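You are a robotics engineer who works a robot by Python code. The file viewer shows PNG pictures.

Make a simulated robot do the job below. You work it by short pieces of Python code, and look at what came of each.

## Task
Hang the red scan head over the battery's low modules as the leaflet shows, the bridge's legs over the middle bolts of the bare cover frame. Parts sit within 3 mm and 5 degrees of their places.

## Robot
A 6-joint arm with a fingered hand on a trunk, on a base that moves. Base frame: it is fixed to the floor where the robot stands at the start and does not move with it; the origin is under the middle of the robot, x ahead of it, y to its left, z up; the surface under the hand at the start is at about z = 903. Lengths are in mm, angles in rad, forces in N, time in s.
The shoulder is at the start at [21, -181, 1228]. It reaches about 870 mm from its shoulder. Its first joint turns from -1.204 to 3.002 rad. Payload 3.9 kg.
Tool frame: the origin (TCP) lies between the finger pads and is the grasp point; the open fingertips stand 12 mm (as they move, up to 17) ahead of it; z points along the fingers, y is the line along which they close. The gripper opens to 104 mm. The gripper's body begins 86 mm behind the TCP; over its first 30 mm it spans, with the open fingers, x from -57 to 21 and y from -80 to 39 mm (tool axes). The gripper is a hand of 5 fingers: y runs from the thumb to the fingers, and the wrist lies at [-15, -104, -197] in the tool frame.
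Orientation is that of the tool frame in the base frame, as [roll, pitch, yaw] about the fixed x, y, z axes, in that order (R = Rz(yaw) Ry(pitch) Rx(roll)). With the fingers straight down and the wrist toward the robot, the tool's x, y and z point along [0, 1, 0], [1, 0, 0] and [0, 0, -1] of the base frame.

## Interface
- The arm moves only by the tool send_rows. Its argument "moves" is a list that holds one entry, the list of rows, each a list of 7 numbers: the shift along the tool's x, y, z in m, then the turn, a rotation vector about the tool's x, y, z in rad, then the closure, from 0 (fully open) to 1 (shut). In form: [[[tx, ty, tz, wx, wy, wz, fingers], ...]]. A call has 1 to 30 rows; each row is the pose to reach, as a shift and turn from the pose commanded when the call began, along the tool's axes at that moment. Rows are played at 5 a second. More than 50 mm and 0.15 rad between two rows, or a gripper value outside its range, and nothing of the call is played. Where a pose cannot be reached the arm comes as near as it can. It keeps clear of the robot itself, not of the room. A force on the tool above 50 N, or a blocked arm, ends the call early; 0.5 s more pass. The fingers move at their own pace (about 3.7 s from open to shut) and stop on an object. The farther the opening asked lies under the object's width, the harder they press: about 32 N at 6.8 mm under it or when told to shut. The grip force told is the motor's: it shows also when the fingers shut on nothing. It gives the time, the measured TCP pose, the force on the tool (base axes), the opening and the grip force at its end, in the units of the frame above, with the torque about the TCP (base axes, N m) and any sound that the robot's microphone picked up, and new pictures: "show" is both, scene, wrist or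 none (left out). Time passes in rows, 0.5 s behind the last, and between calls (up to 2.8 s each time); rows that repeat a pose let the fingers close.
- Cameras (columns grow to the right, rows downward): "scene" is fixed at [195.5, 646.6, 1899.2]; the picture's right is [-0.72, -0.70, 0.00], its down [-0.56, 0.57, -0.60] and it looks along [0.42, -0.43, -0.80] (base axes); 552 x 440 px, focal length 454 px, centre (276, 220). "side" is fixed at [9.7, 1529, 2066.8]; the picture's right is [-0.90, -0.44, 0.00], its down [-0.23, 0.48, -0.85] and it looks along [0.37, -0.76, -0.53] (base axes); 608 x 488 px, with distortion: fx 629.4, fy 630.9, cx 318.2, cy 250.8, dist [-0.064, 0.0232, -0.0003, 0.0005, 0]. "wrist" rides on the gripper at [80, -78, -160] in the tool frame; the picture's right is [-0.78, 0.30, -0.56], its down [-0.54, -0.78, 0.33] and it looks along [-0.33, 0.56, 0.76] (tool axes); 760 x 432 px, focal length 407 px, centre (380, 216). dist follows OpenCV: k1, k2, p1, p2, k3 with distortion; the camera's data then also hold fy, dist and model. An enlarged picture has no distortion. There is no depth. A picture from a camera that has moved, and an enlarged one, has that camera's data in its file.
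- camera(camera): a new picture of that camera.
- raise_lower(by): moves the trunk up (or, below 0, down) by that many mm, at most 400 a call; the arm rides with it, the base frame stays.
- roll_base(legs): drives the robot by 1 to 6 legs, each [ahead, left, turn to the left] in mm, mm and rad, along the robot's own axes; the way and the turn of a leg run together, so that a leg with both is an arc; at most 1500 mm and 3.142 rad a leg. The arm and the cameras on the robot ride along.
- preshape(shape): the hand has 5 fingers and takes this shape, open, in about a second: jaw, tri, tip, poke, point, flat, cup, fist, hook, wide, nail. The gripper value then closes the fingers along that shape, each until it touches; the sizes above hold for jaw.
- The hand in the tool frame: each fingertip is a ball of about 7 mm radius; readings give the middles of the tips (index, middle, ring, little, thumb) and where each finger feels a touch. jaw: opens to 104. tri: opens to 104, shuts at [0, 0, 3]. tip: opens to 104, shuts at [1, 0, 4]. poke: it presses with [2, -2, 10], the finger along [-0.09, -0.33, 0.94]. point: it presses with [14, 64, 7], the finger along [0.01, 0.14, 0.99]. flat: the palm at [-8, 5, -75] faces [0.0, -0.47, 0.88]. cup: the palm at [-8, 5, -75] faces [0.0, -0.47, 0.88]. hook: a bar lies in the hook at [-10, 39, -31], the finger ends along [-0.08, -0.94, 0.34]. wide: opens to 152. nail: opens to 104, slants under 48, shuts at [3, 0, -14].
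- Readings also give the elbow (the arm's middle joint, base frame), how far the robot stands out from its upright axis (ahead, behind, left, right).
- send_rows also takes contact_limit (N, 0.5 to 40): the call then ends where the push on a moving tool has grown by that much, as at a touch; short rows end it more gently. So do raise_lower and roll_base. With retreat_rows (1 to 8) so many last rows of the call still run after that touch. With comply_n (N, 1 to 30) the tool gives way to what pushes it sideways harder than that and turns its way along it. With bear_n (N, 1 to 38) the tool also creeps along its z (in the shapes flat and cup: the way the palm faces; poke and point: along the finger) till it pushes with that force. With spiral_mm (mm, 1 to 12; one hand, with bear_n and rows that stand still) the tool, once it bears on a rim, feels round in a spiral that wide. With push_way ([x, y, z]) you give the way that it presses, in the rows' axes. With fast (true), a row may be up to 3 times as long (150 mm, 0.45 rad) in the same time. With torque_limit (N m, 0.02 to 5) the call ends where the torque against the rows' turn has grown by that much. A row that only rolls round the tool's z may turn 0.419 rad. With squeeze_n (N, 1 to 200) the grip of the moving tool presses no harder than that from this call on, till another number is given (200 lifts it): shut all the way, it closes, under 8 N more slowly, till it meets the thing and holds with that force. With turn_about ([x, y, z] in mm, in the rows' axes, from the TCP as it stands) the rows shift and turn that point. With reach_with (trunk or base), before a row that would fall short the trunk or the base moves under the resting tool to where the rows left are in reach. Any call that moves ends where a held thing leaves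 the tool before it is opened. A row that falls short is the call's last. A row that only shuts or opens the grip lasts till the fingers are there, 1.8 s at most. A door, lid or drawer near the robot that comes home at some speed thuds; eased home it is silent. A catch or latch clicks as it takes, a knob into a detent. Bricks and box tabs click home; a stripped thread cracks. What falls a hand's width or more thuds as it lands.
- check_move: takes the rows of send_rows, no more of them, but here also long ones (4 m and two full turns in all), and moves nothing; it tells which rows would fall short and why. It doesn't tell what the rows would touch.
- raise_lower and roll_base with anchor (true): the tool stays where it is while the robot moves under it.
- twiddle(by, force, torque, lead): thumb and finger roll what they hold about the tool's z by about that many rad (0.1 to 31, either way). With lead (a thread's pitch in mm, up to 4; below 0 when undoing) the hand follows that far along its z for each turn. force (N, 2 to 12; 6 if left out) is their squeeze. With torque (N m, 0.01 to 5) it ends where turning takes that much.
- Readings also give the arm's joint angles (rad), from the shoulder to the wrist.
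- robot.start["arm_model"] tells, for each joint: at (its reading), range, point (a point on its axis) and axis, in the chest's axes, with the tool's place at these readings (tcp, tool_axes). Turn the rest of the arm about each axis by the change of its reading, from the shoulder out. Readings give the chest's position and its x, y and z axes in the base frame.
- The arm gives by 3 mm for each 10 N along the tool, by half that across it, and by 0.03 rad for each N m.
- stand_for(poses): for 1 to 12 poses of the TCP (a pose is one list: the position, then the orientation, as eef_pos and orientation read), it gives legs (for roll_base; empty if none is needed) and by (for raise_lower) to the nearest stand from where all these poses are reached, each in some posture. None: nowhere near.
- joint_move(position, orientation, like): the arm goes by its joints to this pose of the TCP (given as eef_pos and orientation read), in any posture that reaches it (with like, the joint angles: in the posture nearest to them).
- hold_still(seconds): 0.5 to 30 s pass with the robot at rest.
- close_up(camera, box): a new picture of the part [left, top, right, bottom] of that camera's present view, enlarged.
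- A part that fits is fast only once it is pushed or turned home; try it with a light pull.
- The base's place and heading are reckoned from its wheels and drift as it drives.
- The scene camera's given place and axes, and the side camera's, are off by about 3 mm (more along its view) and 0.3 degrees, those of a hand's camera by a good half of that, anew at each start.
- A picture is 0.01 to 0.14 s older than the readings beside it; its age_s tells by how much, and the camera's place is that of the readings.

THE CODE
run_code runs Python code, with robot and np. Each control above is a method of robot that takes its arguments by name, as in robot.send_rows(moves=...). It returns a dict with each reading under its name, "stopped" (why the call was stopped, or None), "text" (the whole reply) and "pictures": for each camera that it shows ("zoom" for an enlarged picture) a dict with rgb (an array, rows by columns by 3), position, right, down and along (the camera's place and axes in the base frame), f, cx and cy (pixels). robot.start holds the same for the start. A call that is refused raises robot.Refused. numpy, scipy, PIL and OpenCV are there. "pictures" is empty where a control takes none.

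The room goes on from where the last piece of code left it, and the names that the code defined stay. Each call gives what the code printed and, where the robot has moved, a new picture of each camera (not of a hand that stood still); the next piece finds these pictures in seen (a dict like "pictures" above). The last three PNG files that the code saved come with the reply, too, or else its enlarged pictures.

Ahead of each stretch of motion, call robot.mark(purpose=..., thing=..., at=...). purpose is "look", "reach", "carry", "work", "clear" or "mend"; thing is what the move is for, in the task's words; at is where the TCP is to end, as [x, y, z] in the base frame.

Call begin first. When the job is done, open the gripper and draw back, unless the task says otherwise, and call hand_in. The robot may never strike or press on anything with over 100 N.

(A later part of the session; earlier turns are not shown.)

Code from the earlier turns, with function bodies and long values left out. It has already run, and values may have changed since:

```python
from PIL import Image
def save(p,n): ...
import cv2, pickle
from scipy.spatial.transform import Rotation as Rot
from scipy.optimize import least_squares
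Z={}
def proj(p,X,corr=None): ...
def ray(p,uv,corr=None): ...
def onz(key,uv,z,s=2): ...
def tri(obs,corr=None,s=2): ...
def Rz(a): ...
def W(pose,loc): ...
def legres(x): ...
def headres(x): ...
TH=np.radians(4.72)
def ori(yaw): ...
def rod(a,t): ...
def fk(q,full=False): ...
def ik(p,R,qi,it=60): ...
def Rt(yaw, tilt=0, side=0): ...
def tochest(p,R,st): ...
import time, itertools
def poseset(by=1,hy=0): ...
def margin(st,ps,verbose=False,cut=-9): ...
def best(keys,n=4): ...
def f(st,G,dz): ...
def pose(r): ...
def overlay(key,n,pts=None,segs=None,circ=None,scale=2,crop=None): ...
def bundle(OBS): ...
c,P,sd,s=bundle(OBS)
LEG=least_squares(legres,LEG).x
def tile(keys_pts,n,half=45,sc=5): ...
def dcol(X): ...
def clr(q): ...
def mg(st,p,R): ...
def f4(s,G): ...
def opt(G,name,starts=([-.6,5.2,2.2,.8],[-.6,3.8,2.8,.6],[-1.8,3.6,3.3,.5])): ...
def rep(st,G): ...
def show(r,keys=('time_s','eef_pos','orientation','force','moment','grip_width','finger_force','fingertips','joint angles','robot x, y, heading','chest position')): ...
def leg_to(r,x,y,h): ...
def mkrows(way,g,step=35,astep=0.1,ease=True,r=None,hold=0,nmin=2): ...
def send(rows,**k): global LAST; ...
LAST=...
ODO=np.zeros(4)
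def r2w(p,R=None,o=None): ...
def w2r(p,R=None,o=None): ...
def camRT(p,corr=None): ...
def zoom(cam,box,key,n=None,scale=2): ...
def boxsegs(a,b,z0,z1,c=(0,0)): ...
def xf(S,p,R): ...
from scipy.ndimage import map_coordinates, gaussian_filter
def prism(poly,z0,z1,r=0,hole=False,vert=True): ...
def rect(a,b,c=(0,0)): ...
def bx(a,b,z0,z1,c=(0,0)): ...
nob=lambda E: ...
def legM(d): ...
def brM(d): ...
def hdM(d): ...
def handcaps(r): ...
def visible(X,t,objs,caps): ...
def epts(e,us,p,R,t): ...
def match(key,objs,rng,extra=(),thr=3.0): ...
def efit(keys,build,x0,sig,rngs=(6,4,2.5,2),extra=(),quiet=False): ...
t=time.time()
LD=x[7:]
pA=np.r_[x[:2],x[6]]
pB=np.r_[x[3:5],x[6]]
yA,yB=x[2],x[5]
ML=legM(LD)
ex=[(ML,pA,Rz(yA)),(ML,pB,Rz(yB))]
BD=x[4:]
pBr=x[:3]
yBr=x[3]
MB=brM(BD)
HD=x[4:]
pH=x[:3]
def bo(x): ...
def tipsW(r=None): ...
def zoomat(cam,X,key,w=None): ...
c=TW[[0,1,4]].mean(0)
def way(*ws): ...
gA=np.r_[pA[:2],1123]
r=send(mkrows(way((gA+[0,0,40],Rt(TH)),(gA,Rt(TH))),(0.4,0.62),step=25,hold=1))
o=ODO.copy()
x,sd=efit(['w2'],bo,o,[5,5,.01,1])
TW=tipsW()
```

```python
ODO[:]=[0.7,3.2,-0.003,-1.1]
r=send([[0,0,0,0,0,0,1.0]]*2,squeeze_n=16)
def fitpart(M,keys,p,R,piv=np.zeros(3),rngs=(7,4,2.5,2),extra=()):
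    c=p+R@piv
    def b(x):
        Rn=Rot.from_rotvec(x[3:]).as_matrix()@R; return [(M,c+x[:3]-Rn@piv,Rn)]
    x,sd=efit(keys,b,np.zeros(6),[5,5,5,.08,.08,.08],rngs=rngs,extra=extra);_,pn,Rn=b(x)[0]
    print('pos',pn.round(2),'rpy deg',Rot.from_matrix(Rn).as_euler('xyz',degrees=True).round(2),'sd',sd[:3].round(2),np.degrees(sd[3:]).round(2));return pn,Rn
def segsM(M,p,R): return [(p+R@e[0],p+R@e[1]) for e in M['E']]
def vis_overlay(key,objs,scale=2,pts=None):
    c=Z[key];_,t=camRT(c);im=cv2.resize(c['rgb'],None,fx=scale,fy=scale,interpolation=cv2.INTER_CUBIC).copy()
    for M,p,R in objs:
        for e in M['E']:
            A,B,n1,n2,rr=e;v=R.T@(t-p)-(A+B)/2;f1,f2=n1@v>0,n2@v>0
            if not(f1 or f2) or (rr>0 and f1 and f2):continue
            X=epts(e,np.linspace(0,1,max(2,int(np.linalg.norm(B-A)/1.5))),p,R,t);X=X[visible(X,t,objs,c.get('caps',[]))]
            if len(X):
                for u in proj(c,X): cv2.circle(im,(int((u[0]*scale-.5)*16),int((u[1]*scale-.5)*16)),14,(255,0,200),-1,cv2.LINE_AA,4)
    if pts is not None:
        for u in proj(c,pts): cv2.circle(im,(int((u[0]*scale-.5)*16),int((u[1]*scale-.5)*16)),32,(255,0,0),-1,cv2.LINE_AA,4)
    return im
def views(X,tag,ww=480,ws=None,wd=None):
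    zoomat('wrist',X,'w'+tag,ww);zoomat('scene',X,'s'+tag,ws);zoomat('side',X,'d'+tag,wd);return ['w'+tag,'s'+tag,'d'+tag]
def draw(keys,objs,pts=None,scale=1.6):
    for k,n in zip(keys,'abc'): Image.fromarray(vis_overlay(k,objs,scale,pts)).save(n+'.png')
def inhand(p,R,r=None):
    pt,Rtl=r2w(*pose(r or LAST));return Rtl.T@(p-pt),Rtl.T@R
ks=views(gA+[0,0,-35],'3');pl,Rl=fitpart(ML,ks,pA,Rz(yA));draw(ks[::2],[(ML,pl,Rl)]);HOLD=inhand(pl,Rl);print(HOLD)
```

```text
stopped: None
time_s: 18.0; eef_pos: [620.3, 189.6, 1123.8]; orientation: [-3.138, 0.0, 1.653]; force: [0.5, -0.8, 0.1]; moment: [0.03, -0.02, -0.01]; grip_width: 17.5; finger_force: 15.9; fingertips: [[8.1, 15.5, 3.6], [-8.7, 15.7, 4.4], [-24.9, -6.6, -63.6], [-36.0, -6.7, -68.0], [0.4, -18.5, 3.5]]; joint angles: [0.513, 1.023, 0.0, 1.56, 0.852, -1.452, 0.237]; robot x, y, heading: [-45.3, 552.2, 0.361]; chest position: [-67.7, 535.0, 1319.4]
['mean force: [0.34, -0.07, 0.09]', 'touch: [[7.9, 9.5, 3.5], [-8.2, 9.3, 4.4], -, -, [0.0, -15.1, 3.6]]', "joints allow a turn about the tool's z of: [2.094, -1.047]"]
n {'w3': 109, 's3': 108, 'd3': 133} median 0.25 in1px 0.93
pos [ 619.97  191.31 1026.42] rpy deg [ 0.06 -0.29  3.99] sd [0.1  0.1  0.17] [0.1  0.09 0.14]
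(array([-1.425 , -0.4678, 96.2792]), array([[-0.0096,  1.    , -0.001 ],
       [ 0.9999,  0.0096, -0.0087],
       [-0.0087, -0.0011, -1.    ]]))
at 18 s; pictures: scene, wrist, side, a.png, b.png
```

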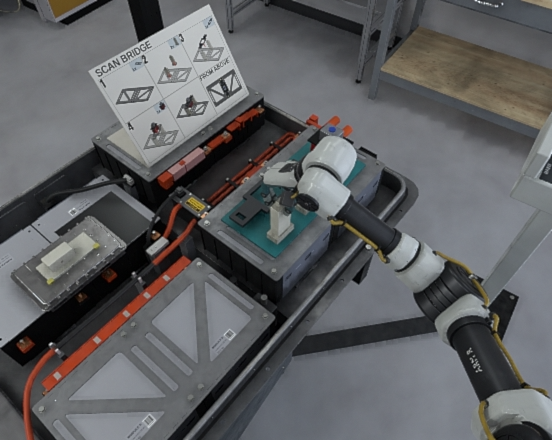

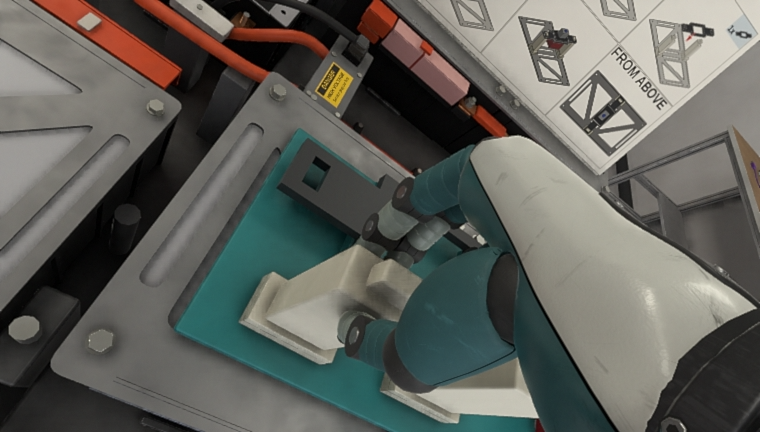

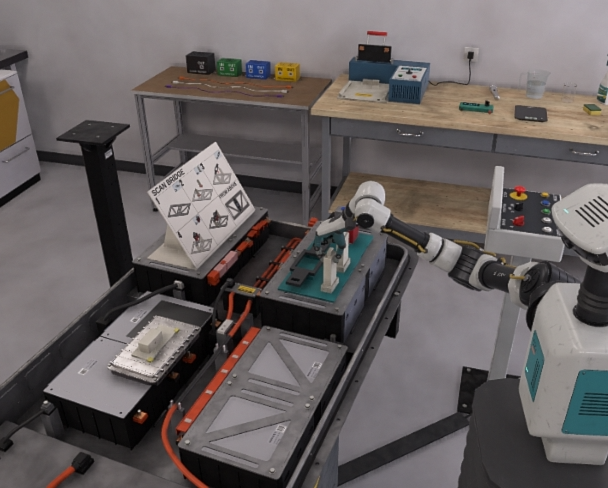

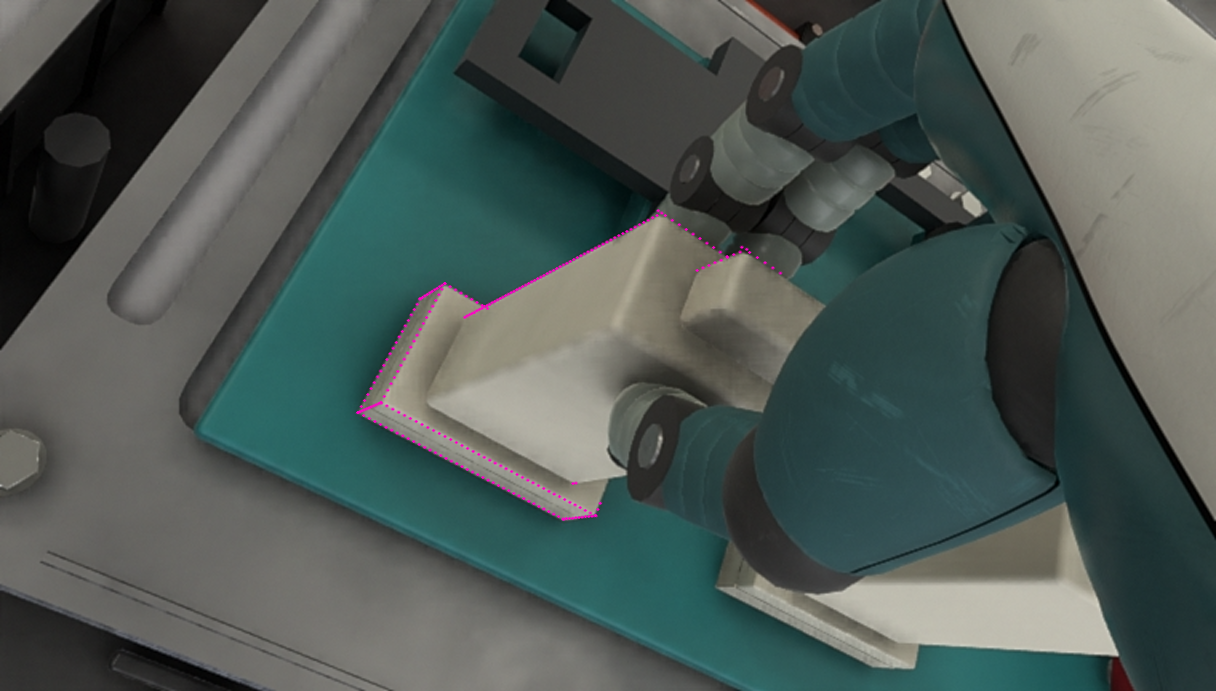

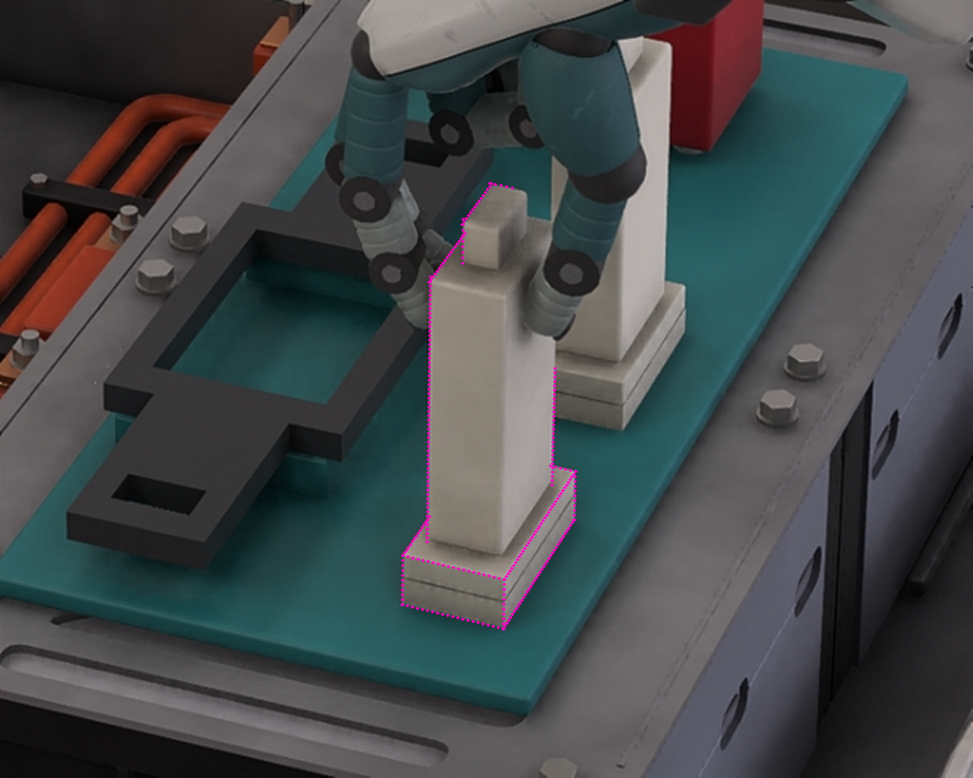

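```python
def ngon(rr,n,a0=0): return [(rr*np.cos(a0+2*np.pi*i/n),rr*np.sin(a0+2*np.pi*i/n)) for i in range(n)]
tF=(P['tF1']+P['tF2'])/2;tN=(P['tN1']+P['tN2'])/2;ZF=954.3;print(tF,tN,np.linalg.norm(tF-tN))
def toolfor(p,R,H=None):
    h,Rh=H or HOLD;Rtl=R@Rh.T;return np.array(p)-Rtl@h,Rtl
pe,Re=toolfor(np.r_[tF[:2],ZF+26],Rz(TH));pn,Rn=r2w(*pose(LAST))
rows=mkrows(way((pn+[0,2,22],Rn),(pn+[8,45,42],Rn),([665,370,1160],Re),([pe[0]-2,pe[1]-20,pe[2]+28],Re),(pe,Re)),1.0,step=36,hold=1)
ck=robot.check_move(moves=[rows]);print(len(rows),ck['text'])
```

```text
[710.4908 576.5746 961.3434] [501.5712 559.3926 961.3365] 209.62498650287336
16 every row is in reach
fingertips at the last pose, as now bent (base frame): [[724.0, 584.0, 1074.0], [725.0, 567.0, 1075.0], [705.0, 549.0, 1142.0], [706.0, 538.0, 1147.0], [691.0, 573.0, 1076.0]]
at 18 s; pictures: scene, wrist, side
```

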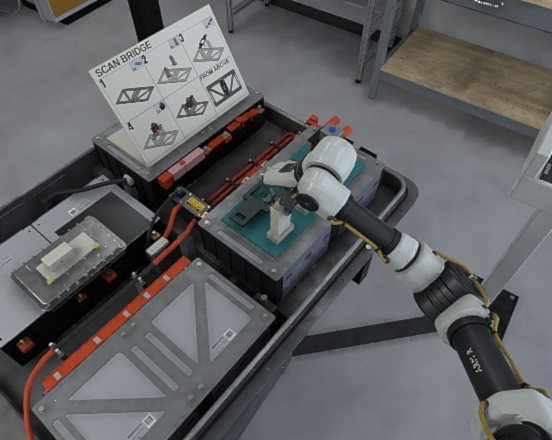

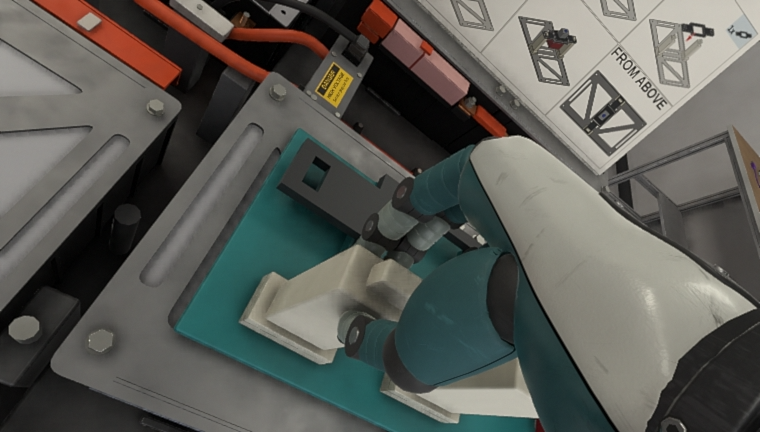

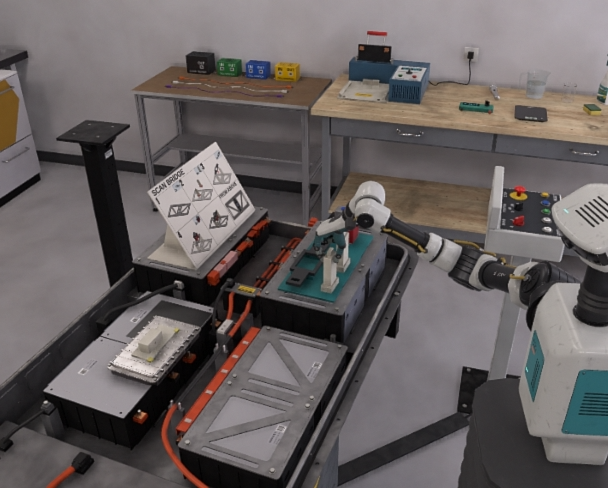

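```python
robot.mark(purpose='carry',thing="first of the bridge's legs",at=[float(v) for v in w2r(pe-[0,0,26])])
r=send(rows)
def held(r=None):
    pt,Rtl=r2w(*pose(r or LAST));return pt+Rtl@HOLD[0],Rtl@HOLD[1]
pl,Rl=held();print('pred',pl,Rot.from_matrix(Rl).as_euler('xyz',degrees=True))
ks=views(pl+[0,0,40],'4')
for kk in (ks[:1],ks[1:],ks): pl2,Rl2=fitpart(ML,kk,pl,Rl)
draw(ks,[(ML,pl2,Rl2)],pts=np.array([P[k] for k in ('tF1','tF2','tN1','tN2')]))
```

```text
stopped: None
time_s: 21.4; eef_pos: [710.2, 575.7, 1078.4]; orientation: [-3.141, 0.002, 1.669]; force: [-0.6, -0.5, -1.4]; moment: [0.03, 0.02, -0.02]; grip_width: 17.5; finger_force: 16.5; fingertips: [[9.1, 15.0, 3.6], [-8.7, 15.7, 4.4], [-25.0, -3.9, -65.9], [-36.6, -6.1, -71.2], [0.4, -18.5, 3.5]]; joint angles: [1.077, -0.026, 0.0, 0.866, -0.19, -1.316, 0.272]; robot x, y, heading: [-45.3, 552.2, 0.361]; chest position: [-65.9, 538.2, 1319.5]
['touch: [[9.3, 9.9, 3.3], [-8.7, 9.7, 4.1], -, -, [-0.2, -14.3, 2.6]]', "joints allow a turn about the tool's z of: [0.698, -0.873]"]
pred [711.3579 576.9681 981.0241] [-0.0512 -0.4679  4.9054]
n {'w4': 106} median 0.24 in1px 0.93
pos [711.03 576.88 981.99] rpy deg [ 0.68 -0.08  5.81] sd [0.31 0.21 1.26] [0.19 0.28 0.26]
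n {'s4': 7, 'd4': 126} median 0.21 in1px 0.88
pos [711.17 576.88 980.22] rpy deg [ 0.37 -0.31  5.86] sd [0.22 0.26 0.38] [0.21 0.12 0.23]
n {'w4': 104, 's4': 7, 'd4': 126} median 0.26 in1px 0.87
pos [711.55 576.43 979.7 ] rpy deg [ 0.42 -0.27  5.82] sd [0.1  0.12 0.21] [0.11 0.1  0.17]
at 21 s; pictures: scene, wrist, side, a.png, b.png, c.png
```

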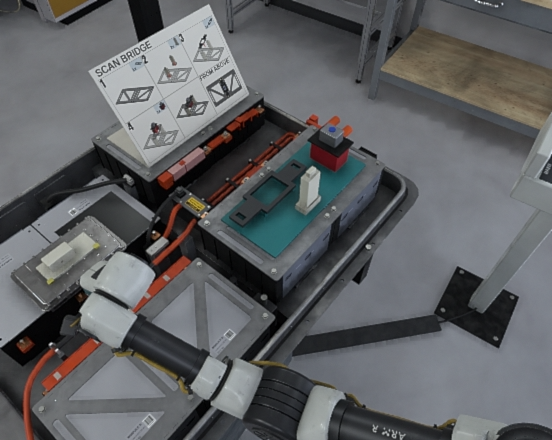

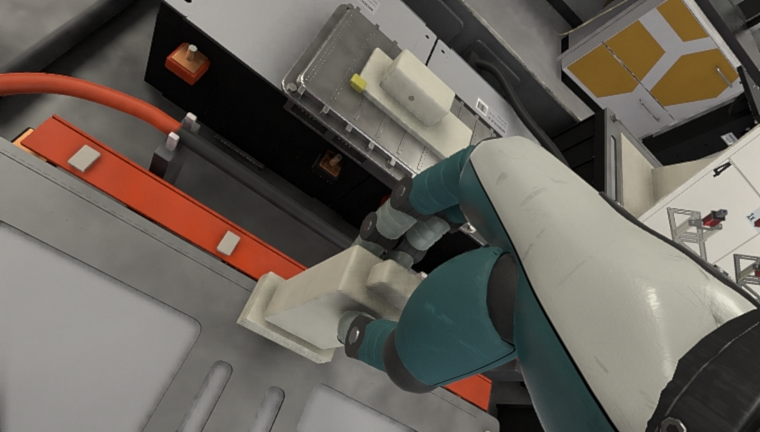

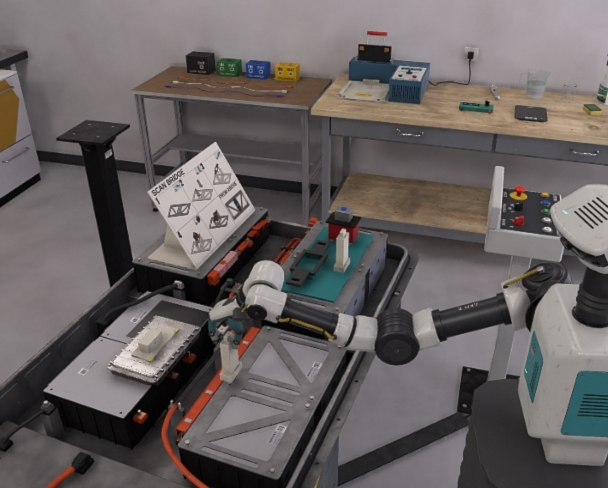

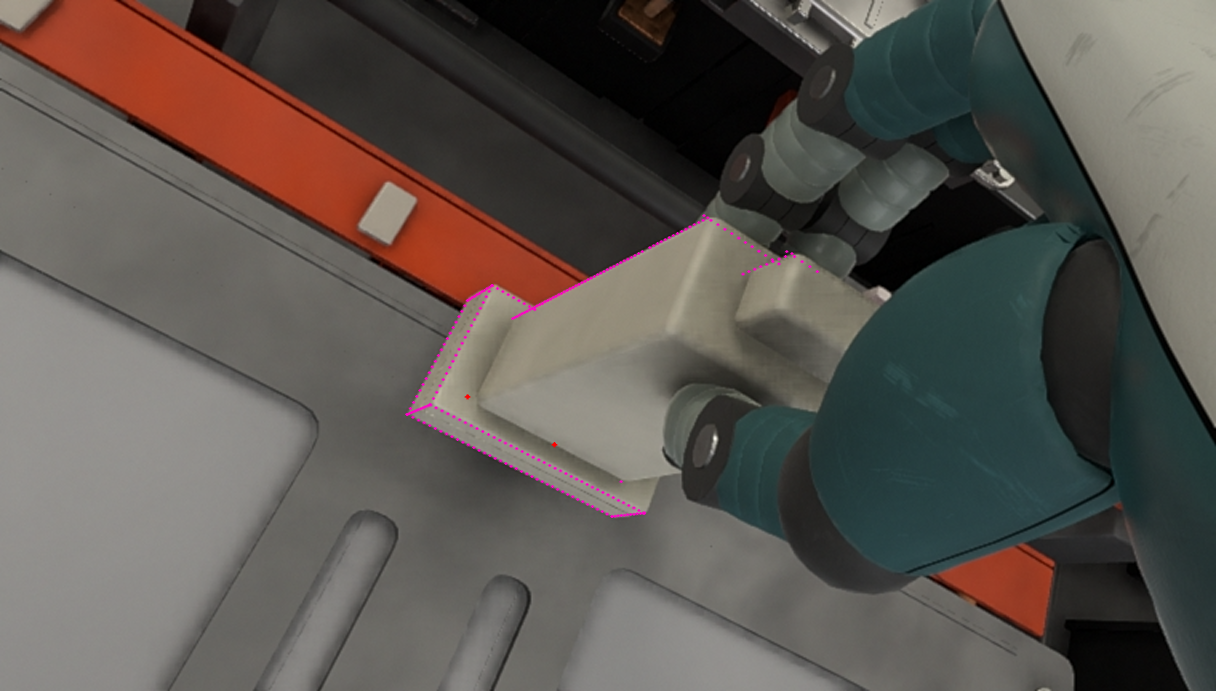

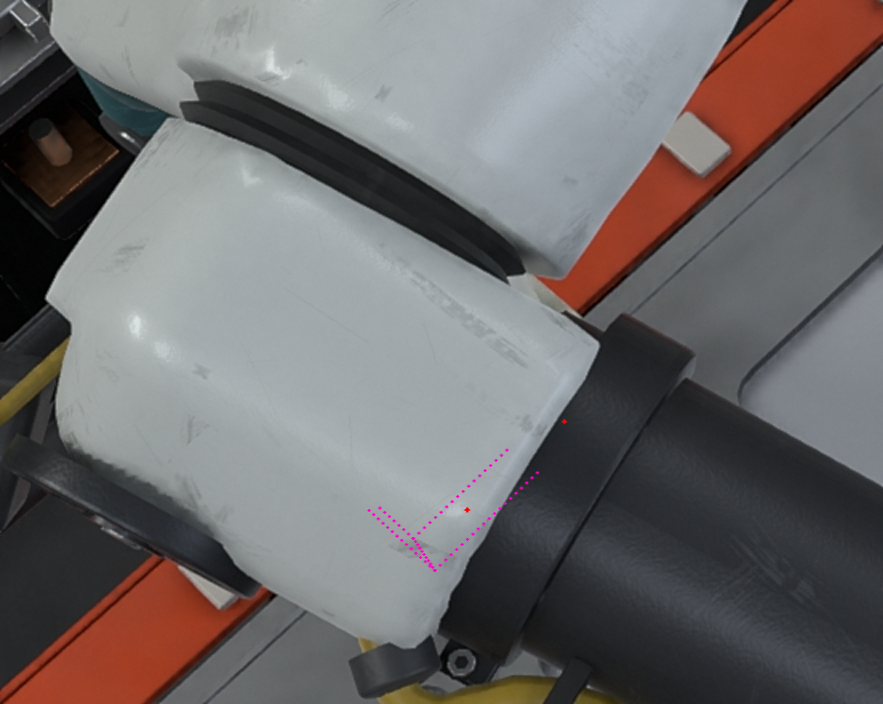

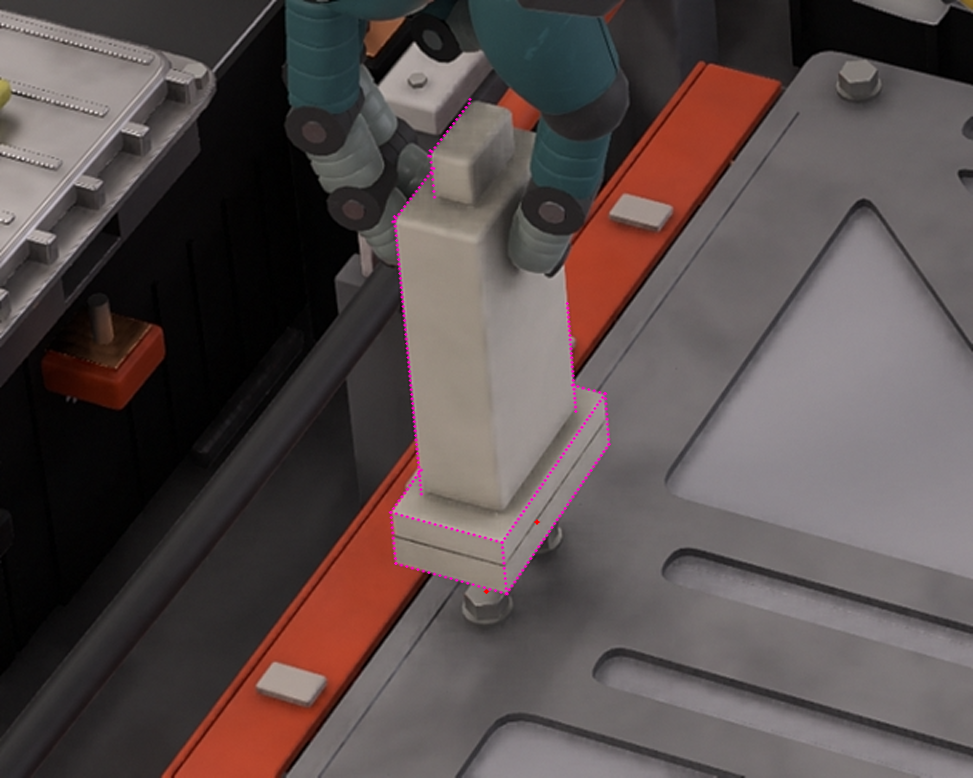

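```python
FC=(tF+tN)/2
def loc(k,uv,z=ZF): return ((onz(k,uv,z)-FC)@Rz(TH))[:2].round(1)
for n,uv in dict(slot1a=[(412,138),(793,487)],slot1b=[(362,175),(752,532)],slot2a=[(277,263),(660,625)],slot2b=[(228,303),(616,675)],tri2=[(135,325),(543,722),(98,326),(0,410)],tri1=[(423,47),(835,415),(422,22)],ends=[(370,142),(236,270),(788,527),(655,668)],diag=[(0,757),(530,741),(848,400),(822,0)]).items():
    print(n,[loc('s_bolts',u).tolist() for u in uv])
for n,uv in dict(slot1a=[(465,325),(930,457)],slot1b=[(443,362),(905,492)],slot2a=[(395,430),(868,565)],slot2b=[(372,467),(842,603)],tri2=[(295,497),(803,648),(257,507),(15,858)],tri1=[(452,275),(940,407),(437,250),(607,0)]).items():
    print(n,[loc('d_bolts',u).tolist() for u in uv])
```

```text
slot1a [[63.6, -26.9], [-64.8, -26.4]]
slot1b [[65.6, -13.4], [-65.0, -13.6]]
slot2a [[64.3, 13.2], [-64.2, 13.4]]
slot2b [[65.6, 26.5], [-64.7, 26.8]]
tri2 [[77.9, 43.4], [-59.9, 43.7], [84.2, 49.0], [85.7, 75.5]]
tri1 [[79.1, -43.8], [-60.3, -43.9], [84.1, -47.9]]
ends [[70.4, -20.0], [70.3, 20.3], [-70.3, -19.5], [-70.2, 20.4]]
diag [[24.5, 123.0], [-60.8, 48.1], [-60.1, -48.2], [14.6, -112.9]]
slot1a [[65.1, -26.9], [-64.5, -26.4]]
slot1b [[64.4, -12.7], [-63.3, -13.0]]
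slot2a [[64.8, 13.4], [-64.5, 13.1]]
slot2b [[64.3, 27.1], [-63.5, 27.0]]
tri2 [[77.5, 43.2], [-60.5, 43.9], [84.7, 49.6], [84.4, 170.0]]
tri1 [[76.4, -42.3], [-60.1, -43.5], [84.3, -49.3], [85.1, -155.3]]
at 21 s; pictures: none, as the robot has not moved
```

```python
def frM(d):
    a,b,c,e,t=d;up=np.array([0,0,1.]);E=[]
    L=lambda p,q:E.append((np.array([*p,0.]),np.array([*q,0.]),up,up,0))
    for s in (1,-1):
        L((-62,s*a),(62,s*a));L((-62,s*b),(62,s*b));L((-55,s*c),(75,s*c));L((t,s*52),(t,s*160))
        for u in (1,-1): L((u*e,s*17.5),(u*e,s*22.5))
    return dict(E=E,B=[])
x,sd=efit(['s_bolts','d_bolts','s_F','s_N','d_F','d_N'],lambda x:[(frM(x[4:]),x[:3],Rz(x[3]))],np.r_[FC[:2],ZF,TH,13.3,26.7,43.6,70.3,84.7],[2,2,2,.02]+[1]*5,rngs=(2.5,2));print(x,sd,FC,TH)
MF=frM(x[4:]);pF=x[:3];yF=x[3]
def regw(key,objs,extra=(),sig=(3,3,.004,1.)):
    o=Z[key]['odo']=ODO.copy()
    def b(x):
        o[:]=x;return objs
    x,sd=efit([key],b,ODO.copy(),sig,rngs=(4,2.5,2),extra=extra);p=pose(Z[key]['read'])[0];print('odo',x,sd,'shift at tcp',(r2w(p,o=x)-r2w(p)).round(2));return x
zoom('wrist',[0,150,480,432],'w4b');Z['w4b'].update(caps=handcaps(LAST),read=LAST)
x=regw('w4b',[(MF,pF,Rz(yF))],[(ML,pl2,Rl2)],sig=(3,3,.004,.3));Z['w4']['odo']=x
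pl2,Rl2=fitpart(ML,['w4','w4b','d4'],pl2,Rl2,rngs=(3,2))
draw(['w4b','d4'],[(ML,pl2,Rl2),(MF,pF,Rz(yF))],scale=2)
```

```text
n {'s_bolts': 215, 'd_bolts': 279, 's_F': 150, 's_N': 82, 'd_F': 223, 'd_N': 154} median 0.11 in1px 1.0
[606.2156 568.1431 954.0366   0.082   12.969   27.0287  42.9401  69.9299  84.8049] [0.1448 0.0256 0.0431 0.0004 0.0261 0.0297 0.0301 0.1448 0.1548] [606.031  567.9836 961.3399] 0.08237954069413235
n {'w4b': 85} median 0.03 in1px 1.0
odo [-0.3291  3.6539 -0.0025  2.8094] [0.2954 0.2165 0.0006 1.0481] shift at tcp [-1.17  0.5   3.91]
n {'w4': 101, 'w4b': 101, 'd4': 126} median 0.3 in1px 0.81
pos [711.54 576.32 979.61] rpy deg [ 0.44 -0.26  5.63] sd [0.1  0.11 0.19] [0.09 0.09 0.16]
at 21 s; pictures: a.png, b.png
```

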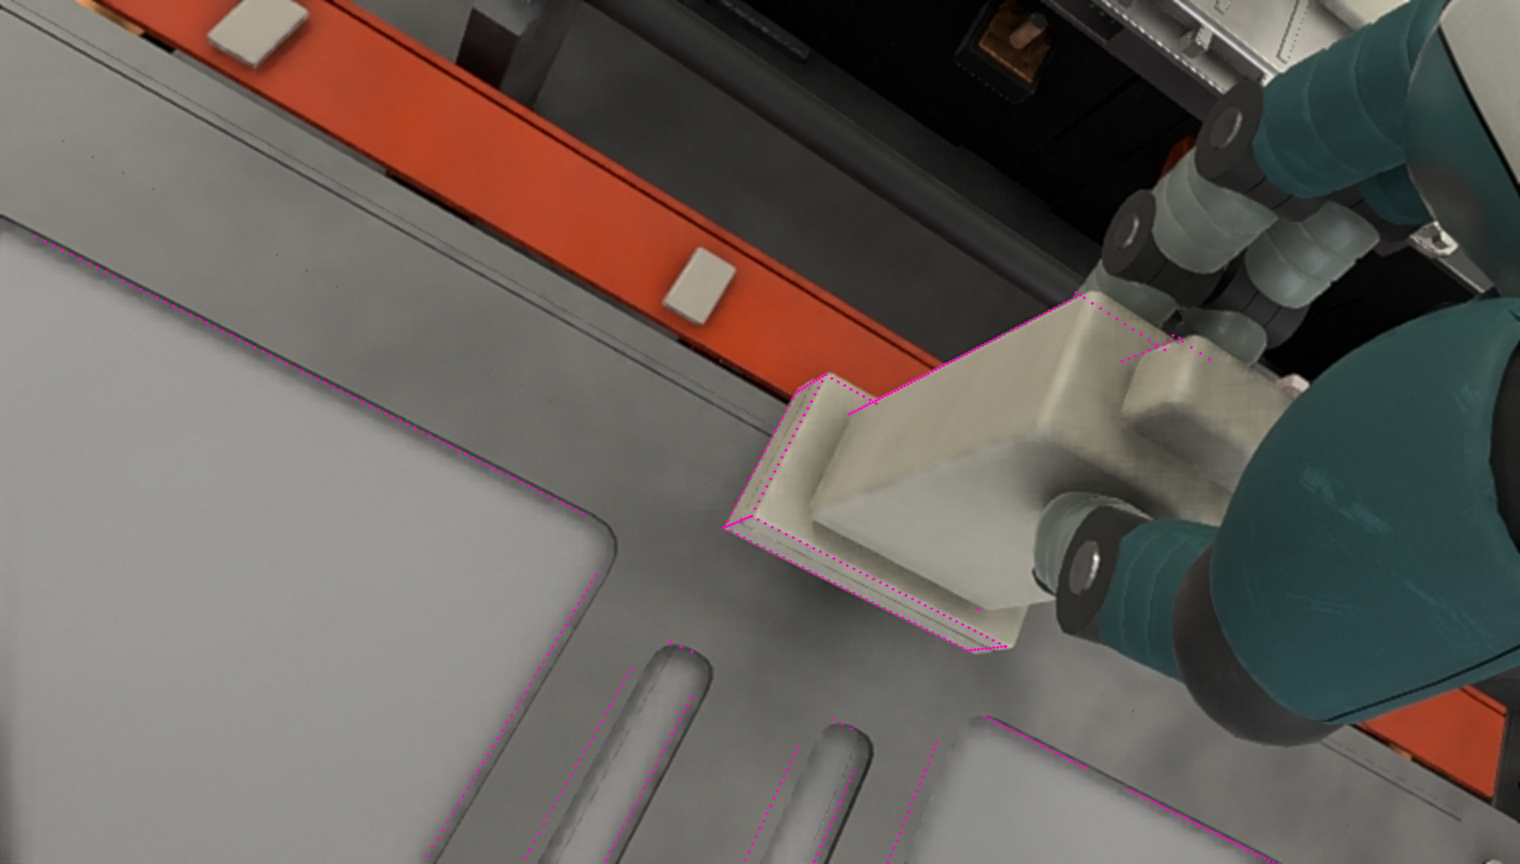

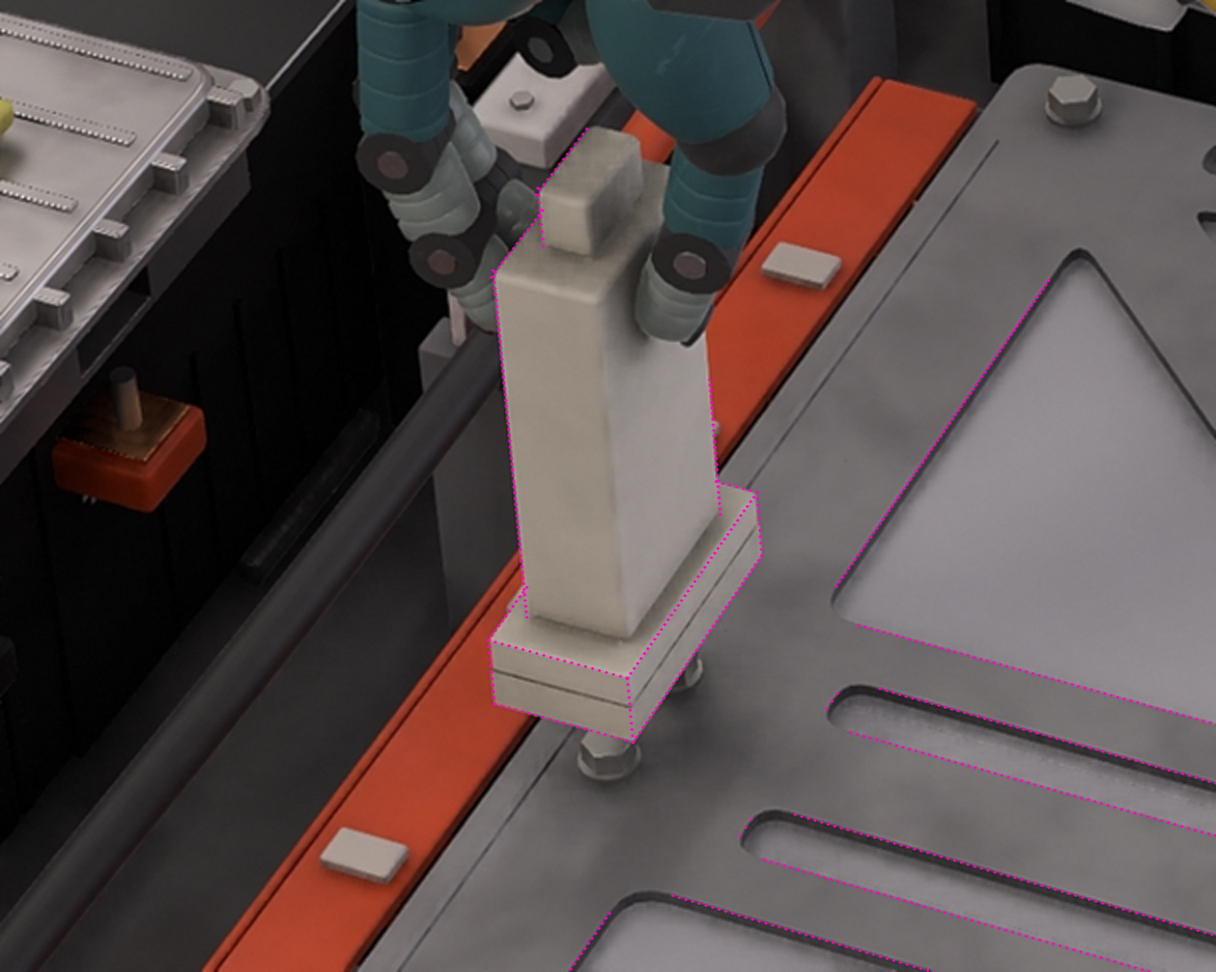

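```python
def regw(key,objs,extra=(),start=None,rngs=(9,5,3,2),freez=False):
    o0=ODO.copy() if start is None else np.array(start,float);o=Z[key]['odo']=o0.copy()
    def b(x):
        o[:len(x)]=x;return objs
    n=4 if freez else 3
    x,sd=efit([key],b,o0[:n],[5,5,.01,2][:n],rngs=rngs,extra=extra);p=pose(Z[key]['read'])[0];print('odo',o,sd,'shift at tcp',(r2w(p,o=o)-r2w(p)).round(2));return o.copy()
Z['w4b']['odo']=ODO.copy();im0=vis_overlay('w4b',[(MF,pF,Rz(yF))],2)
match.__defaults__=((),2.0)
x=regw('w4b',[(MF,pF,Rz(yF))],[(ML,pl2,Rl2)]);x2=regw('w4b',[(MF,pF,Rz(yF))],[(ML,pl2,Rl2)],start=x,rngs=(3,2),freez=True)
Z['w4']['odo']=Z['w4b']['odo']=x
pl2,Rl2=fitpart(ML,['w4','w4b','d4'],pl,Rl)
draw(['w4b'],[(ML,pl2,Rl2),(MF,pF,Rz(yF))],scale=2);Image.fromarray(im0).save('b.png')
```

```text
n {'w4b': 110} median 0.01 in1px 0.99
odo [-0.898   5.4109 -0.0034 -1.1   ] [0.1804 0.0663 0.0006] shift at tcp [-1.5   2.18  0.  ]
n {'w4b': 110} median 0.02 in1px 1.0
odo [-0.8229  5.3404 -0.0034 -1.4901] [0.2331 0.155  0.0006 0.6839] shift at tcp [-1.41  2.1  -0.39]
n {'w4': 109, 'w4b': 110, 'd4': 127} median 0.26 in1px 0.92
pos [709.5  579.14 982.65] rpy deg [ 0.56 -0.27  5.9 ] sd [0.1  0.08 0.2 ] [0.08 0.08 0.16]
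at 21 s; pictures: a.png, b.png
```

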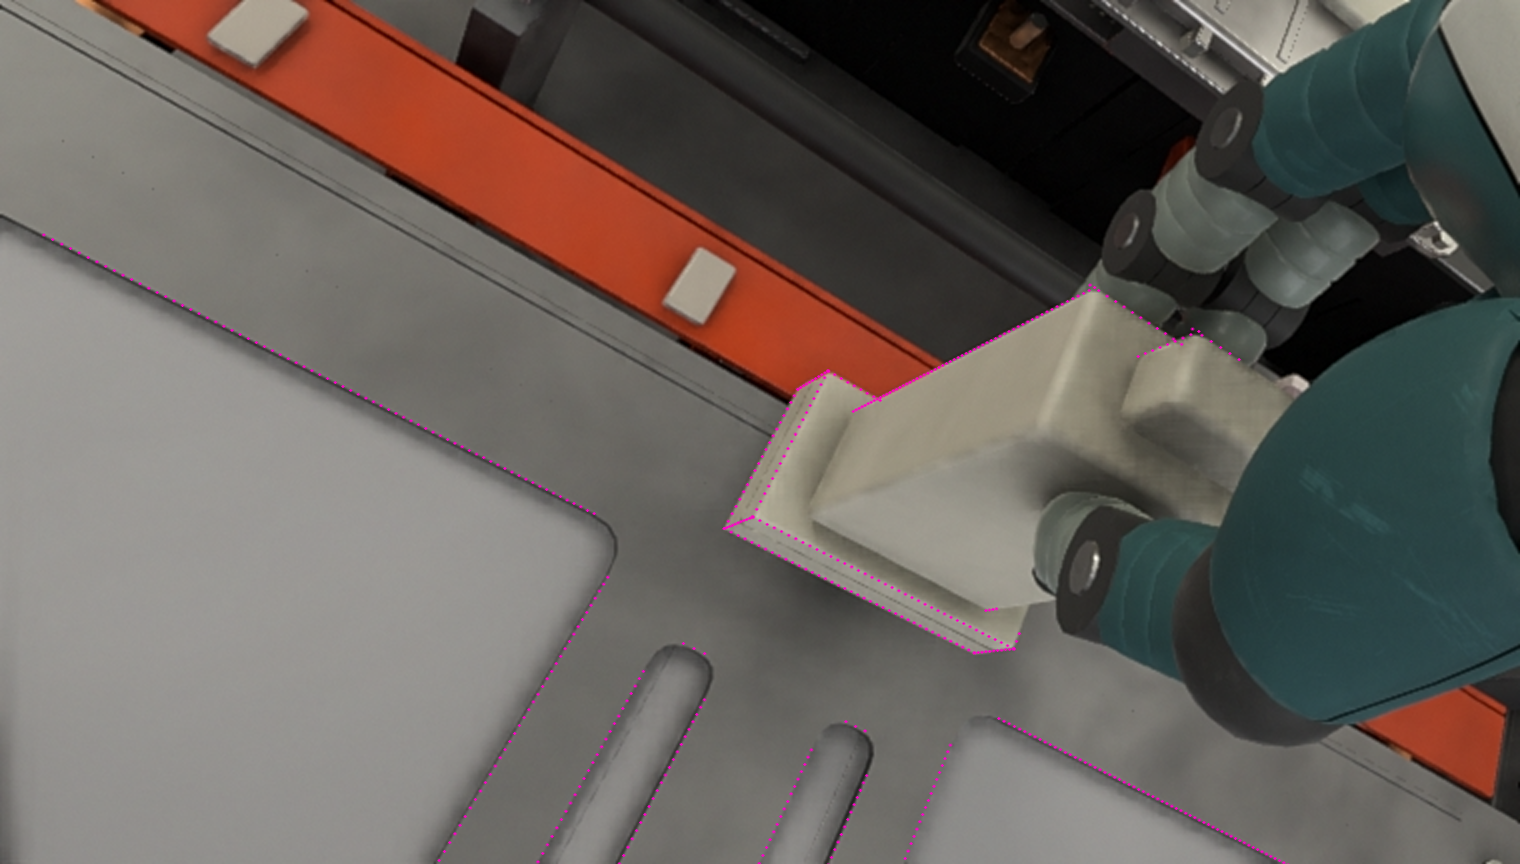

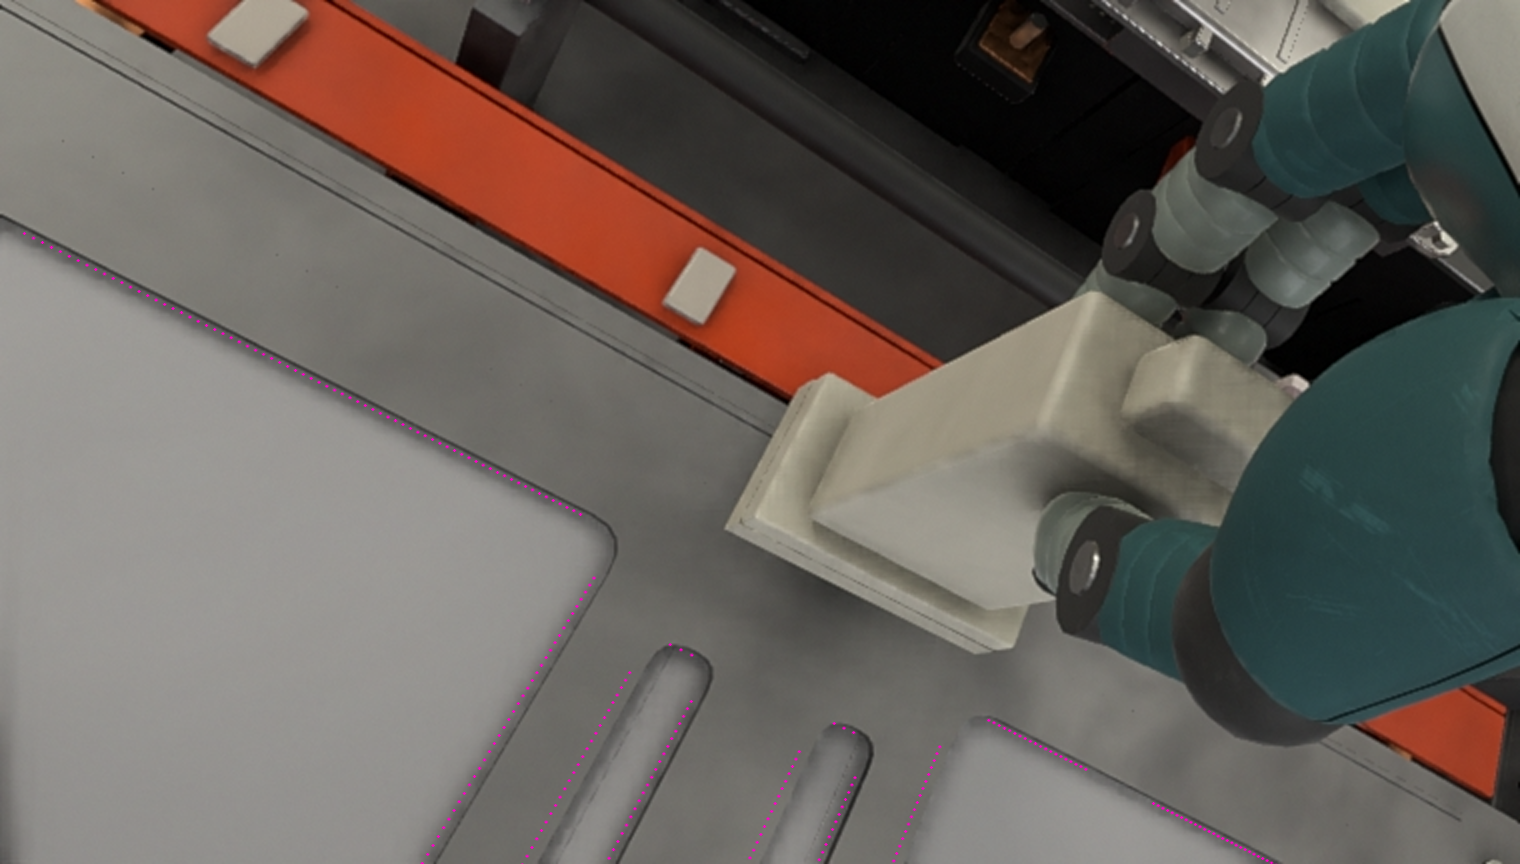

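```python
ODO[:]=[-0.6,5.0,-0.0034,-1.1]
pl=np.array([710.15,578.3,981.0]);HOLD=inhand(pl,Rl2);print(HOLD[0])
ZF=954.1;TH=0.0822;tF=pF+Rz(TH)@[104.85,0,0];tN=pF-Rz(TH)@[104.95,0,0];print(tF,tN)
def rows_for(parts,g=1.0):
    p0,R0=pose(LAST);out=[]
    for p,R in parts:
        pt,Rtl=w2r(*toolfor(p,R));out.append([*map(float,R0.T@(pt-p0)/1000),*map(float,Rot.from_matrix(R0.T@Rtl).as_rotvec()),g])
    return out
rows=rows_for([(np.r_[tF[:2],ZF+h],Rz(TH)) for h in (23,18,13.5,10,8,6.5,5,3.5,2,0.5,-1)])
r=send(rows,contact_limit=5)
pl,Rl=held();print('pred',pl,Rot.from_matrix(Rl).as_euler('xyz',degrees=True))
def wristF(key,box=[0,150,480,432]):
    zoom('wrist',box,key);Z[key].update(caps=handcaps(LAST),read=LAST)
wristF('w5');zoomat('side',pl+[0,0,45],'d5')
x=regw('w5',[(MF,pF,Rz(yF))],[(ML,pl,Rl)])
pl2,Rl2=fitpart(ML,['w5','d5'],pl,Rl)
draw(['w5','d5'],[(ML,np.r_[tF[:2],ZF],Rz(TH)),(MF,pF,Rz(yF))],scale=2)
```

```text
[-1.8531 -0.5261 96.3042]
[710.7116 576.7521 954.0366] [501.62   559.5259 954.0366]
stopped: None
time_s: 24.1; eef_pos: [711.0, 573.8, 1051.2]; orientation: [-3.133, 0.01, 1.65]; force: [0.7, 0.2, -2.0]; moment: [0.01, -0.03, -0.01]; grip_width: 17.5; finger_force: 16.0; fingertips: [[9.1, 15.0, 3.6], [-8.7, 15.7, 4.4], [-25.0, -3.9, -65.9], [-36.6, -6.1, -71.2], [0.4, -18.5, 3.5]]; joint angles: [1.051, -0.03, 0.0, 0.82, -0.215, -1.255, 0.302]; robot x, y, heading: [-45.3, 552.2, 0.361]; chest position: [-65.9, 538.1, 1319.5]
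['touch: [[8.8, 9.9, 4.7], [-8.8, 9.8, 4.3], -, -, [-0.1, -13.2, 2.8]]', "joints allow a turn about the tool's z of: [0.524, -0.873]"]
pred [710.194  575.5786 953.8272] [0.1019 0.1951 4.8045]
n {'w5': 62} median 0.03 in1px 1.0
odo [ 0.1804  4.8919 -0.0037 -1.1   ] [0.2638 0.1547 0.0007] shift at tcp [ 0.85 -0.13  0.  ]
n {'w5': 110, 'd5': 125} median 0.33 in1px 0.87
pos [708.73 579.54 956.82] rpy deg [-0.6  -0.71  5.24] sd [0.13 0.14 0.25] [0.13 0.11 0.2 ]
at 24 s; pictures: scene, wrist, side, a.png, b.png
```

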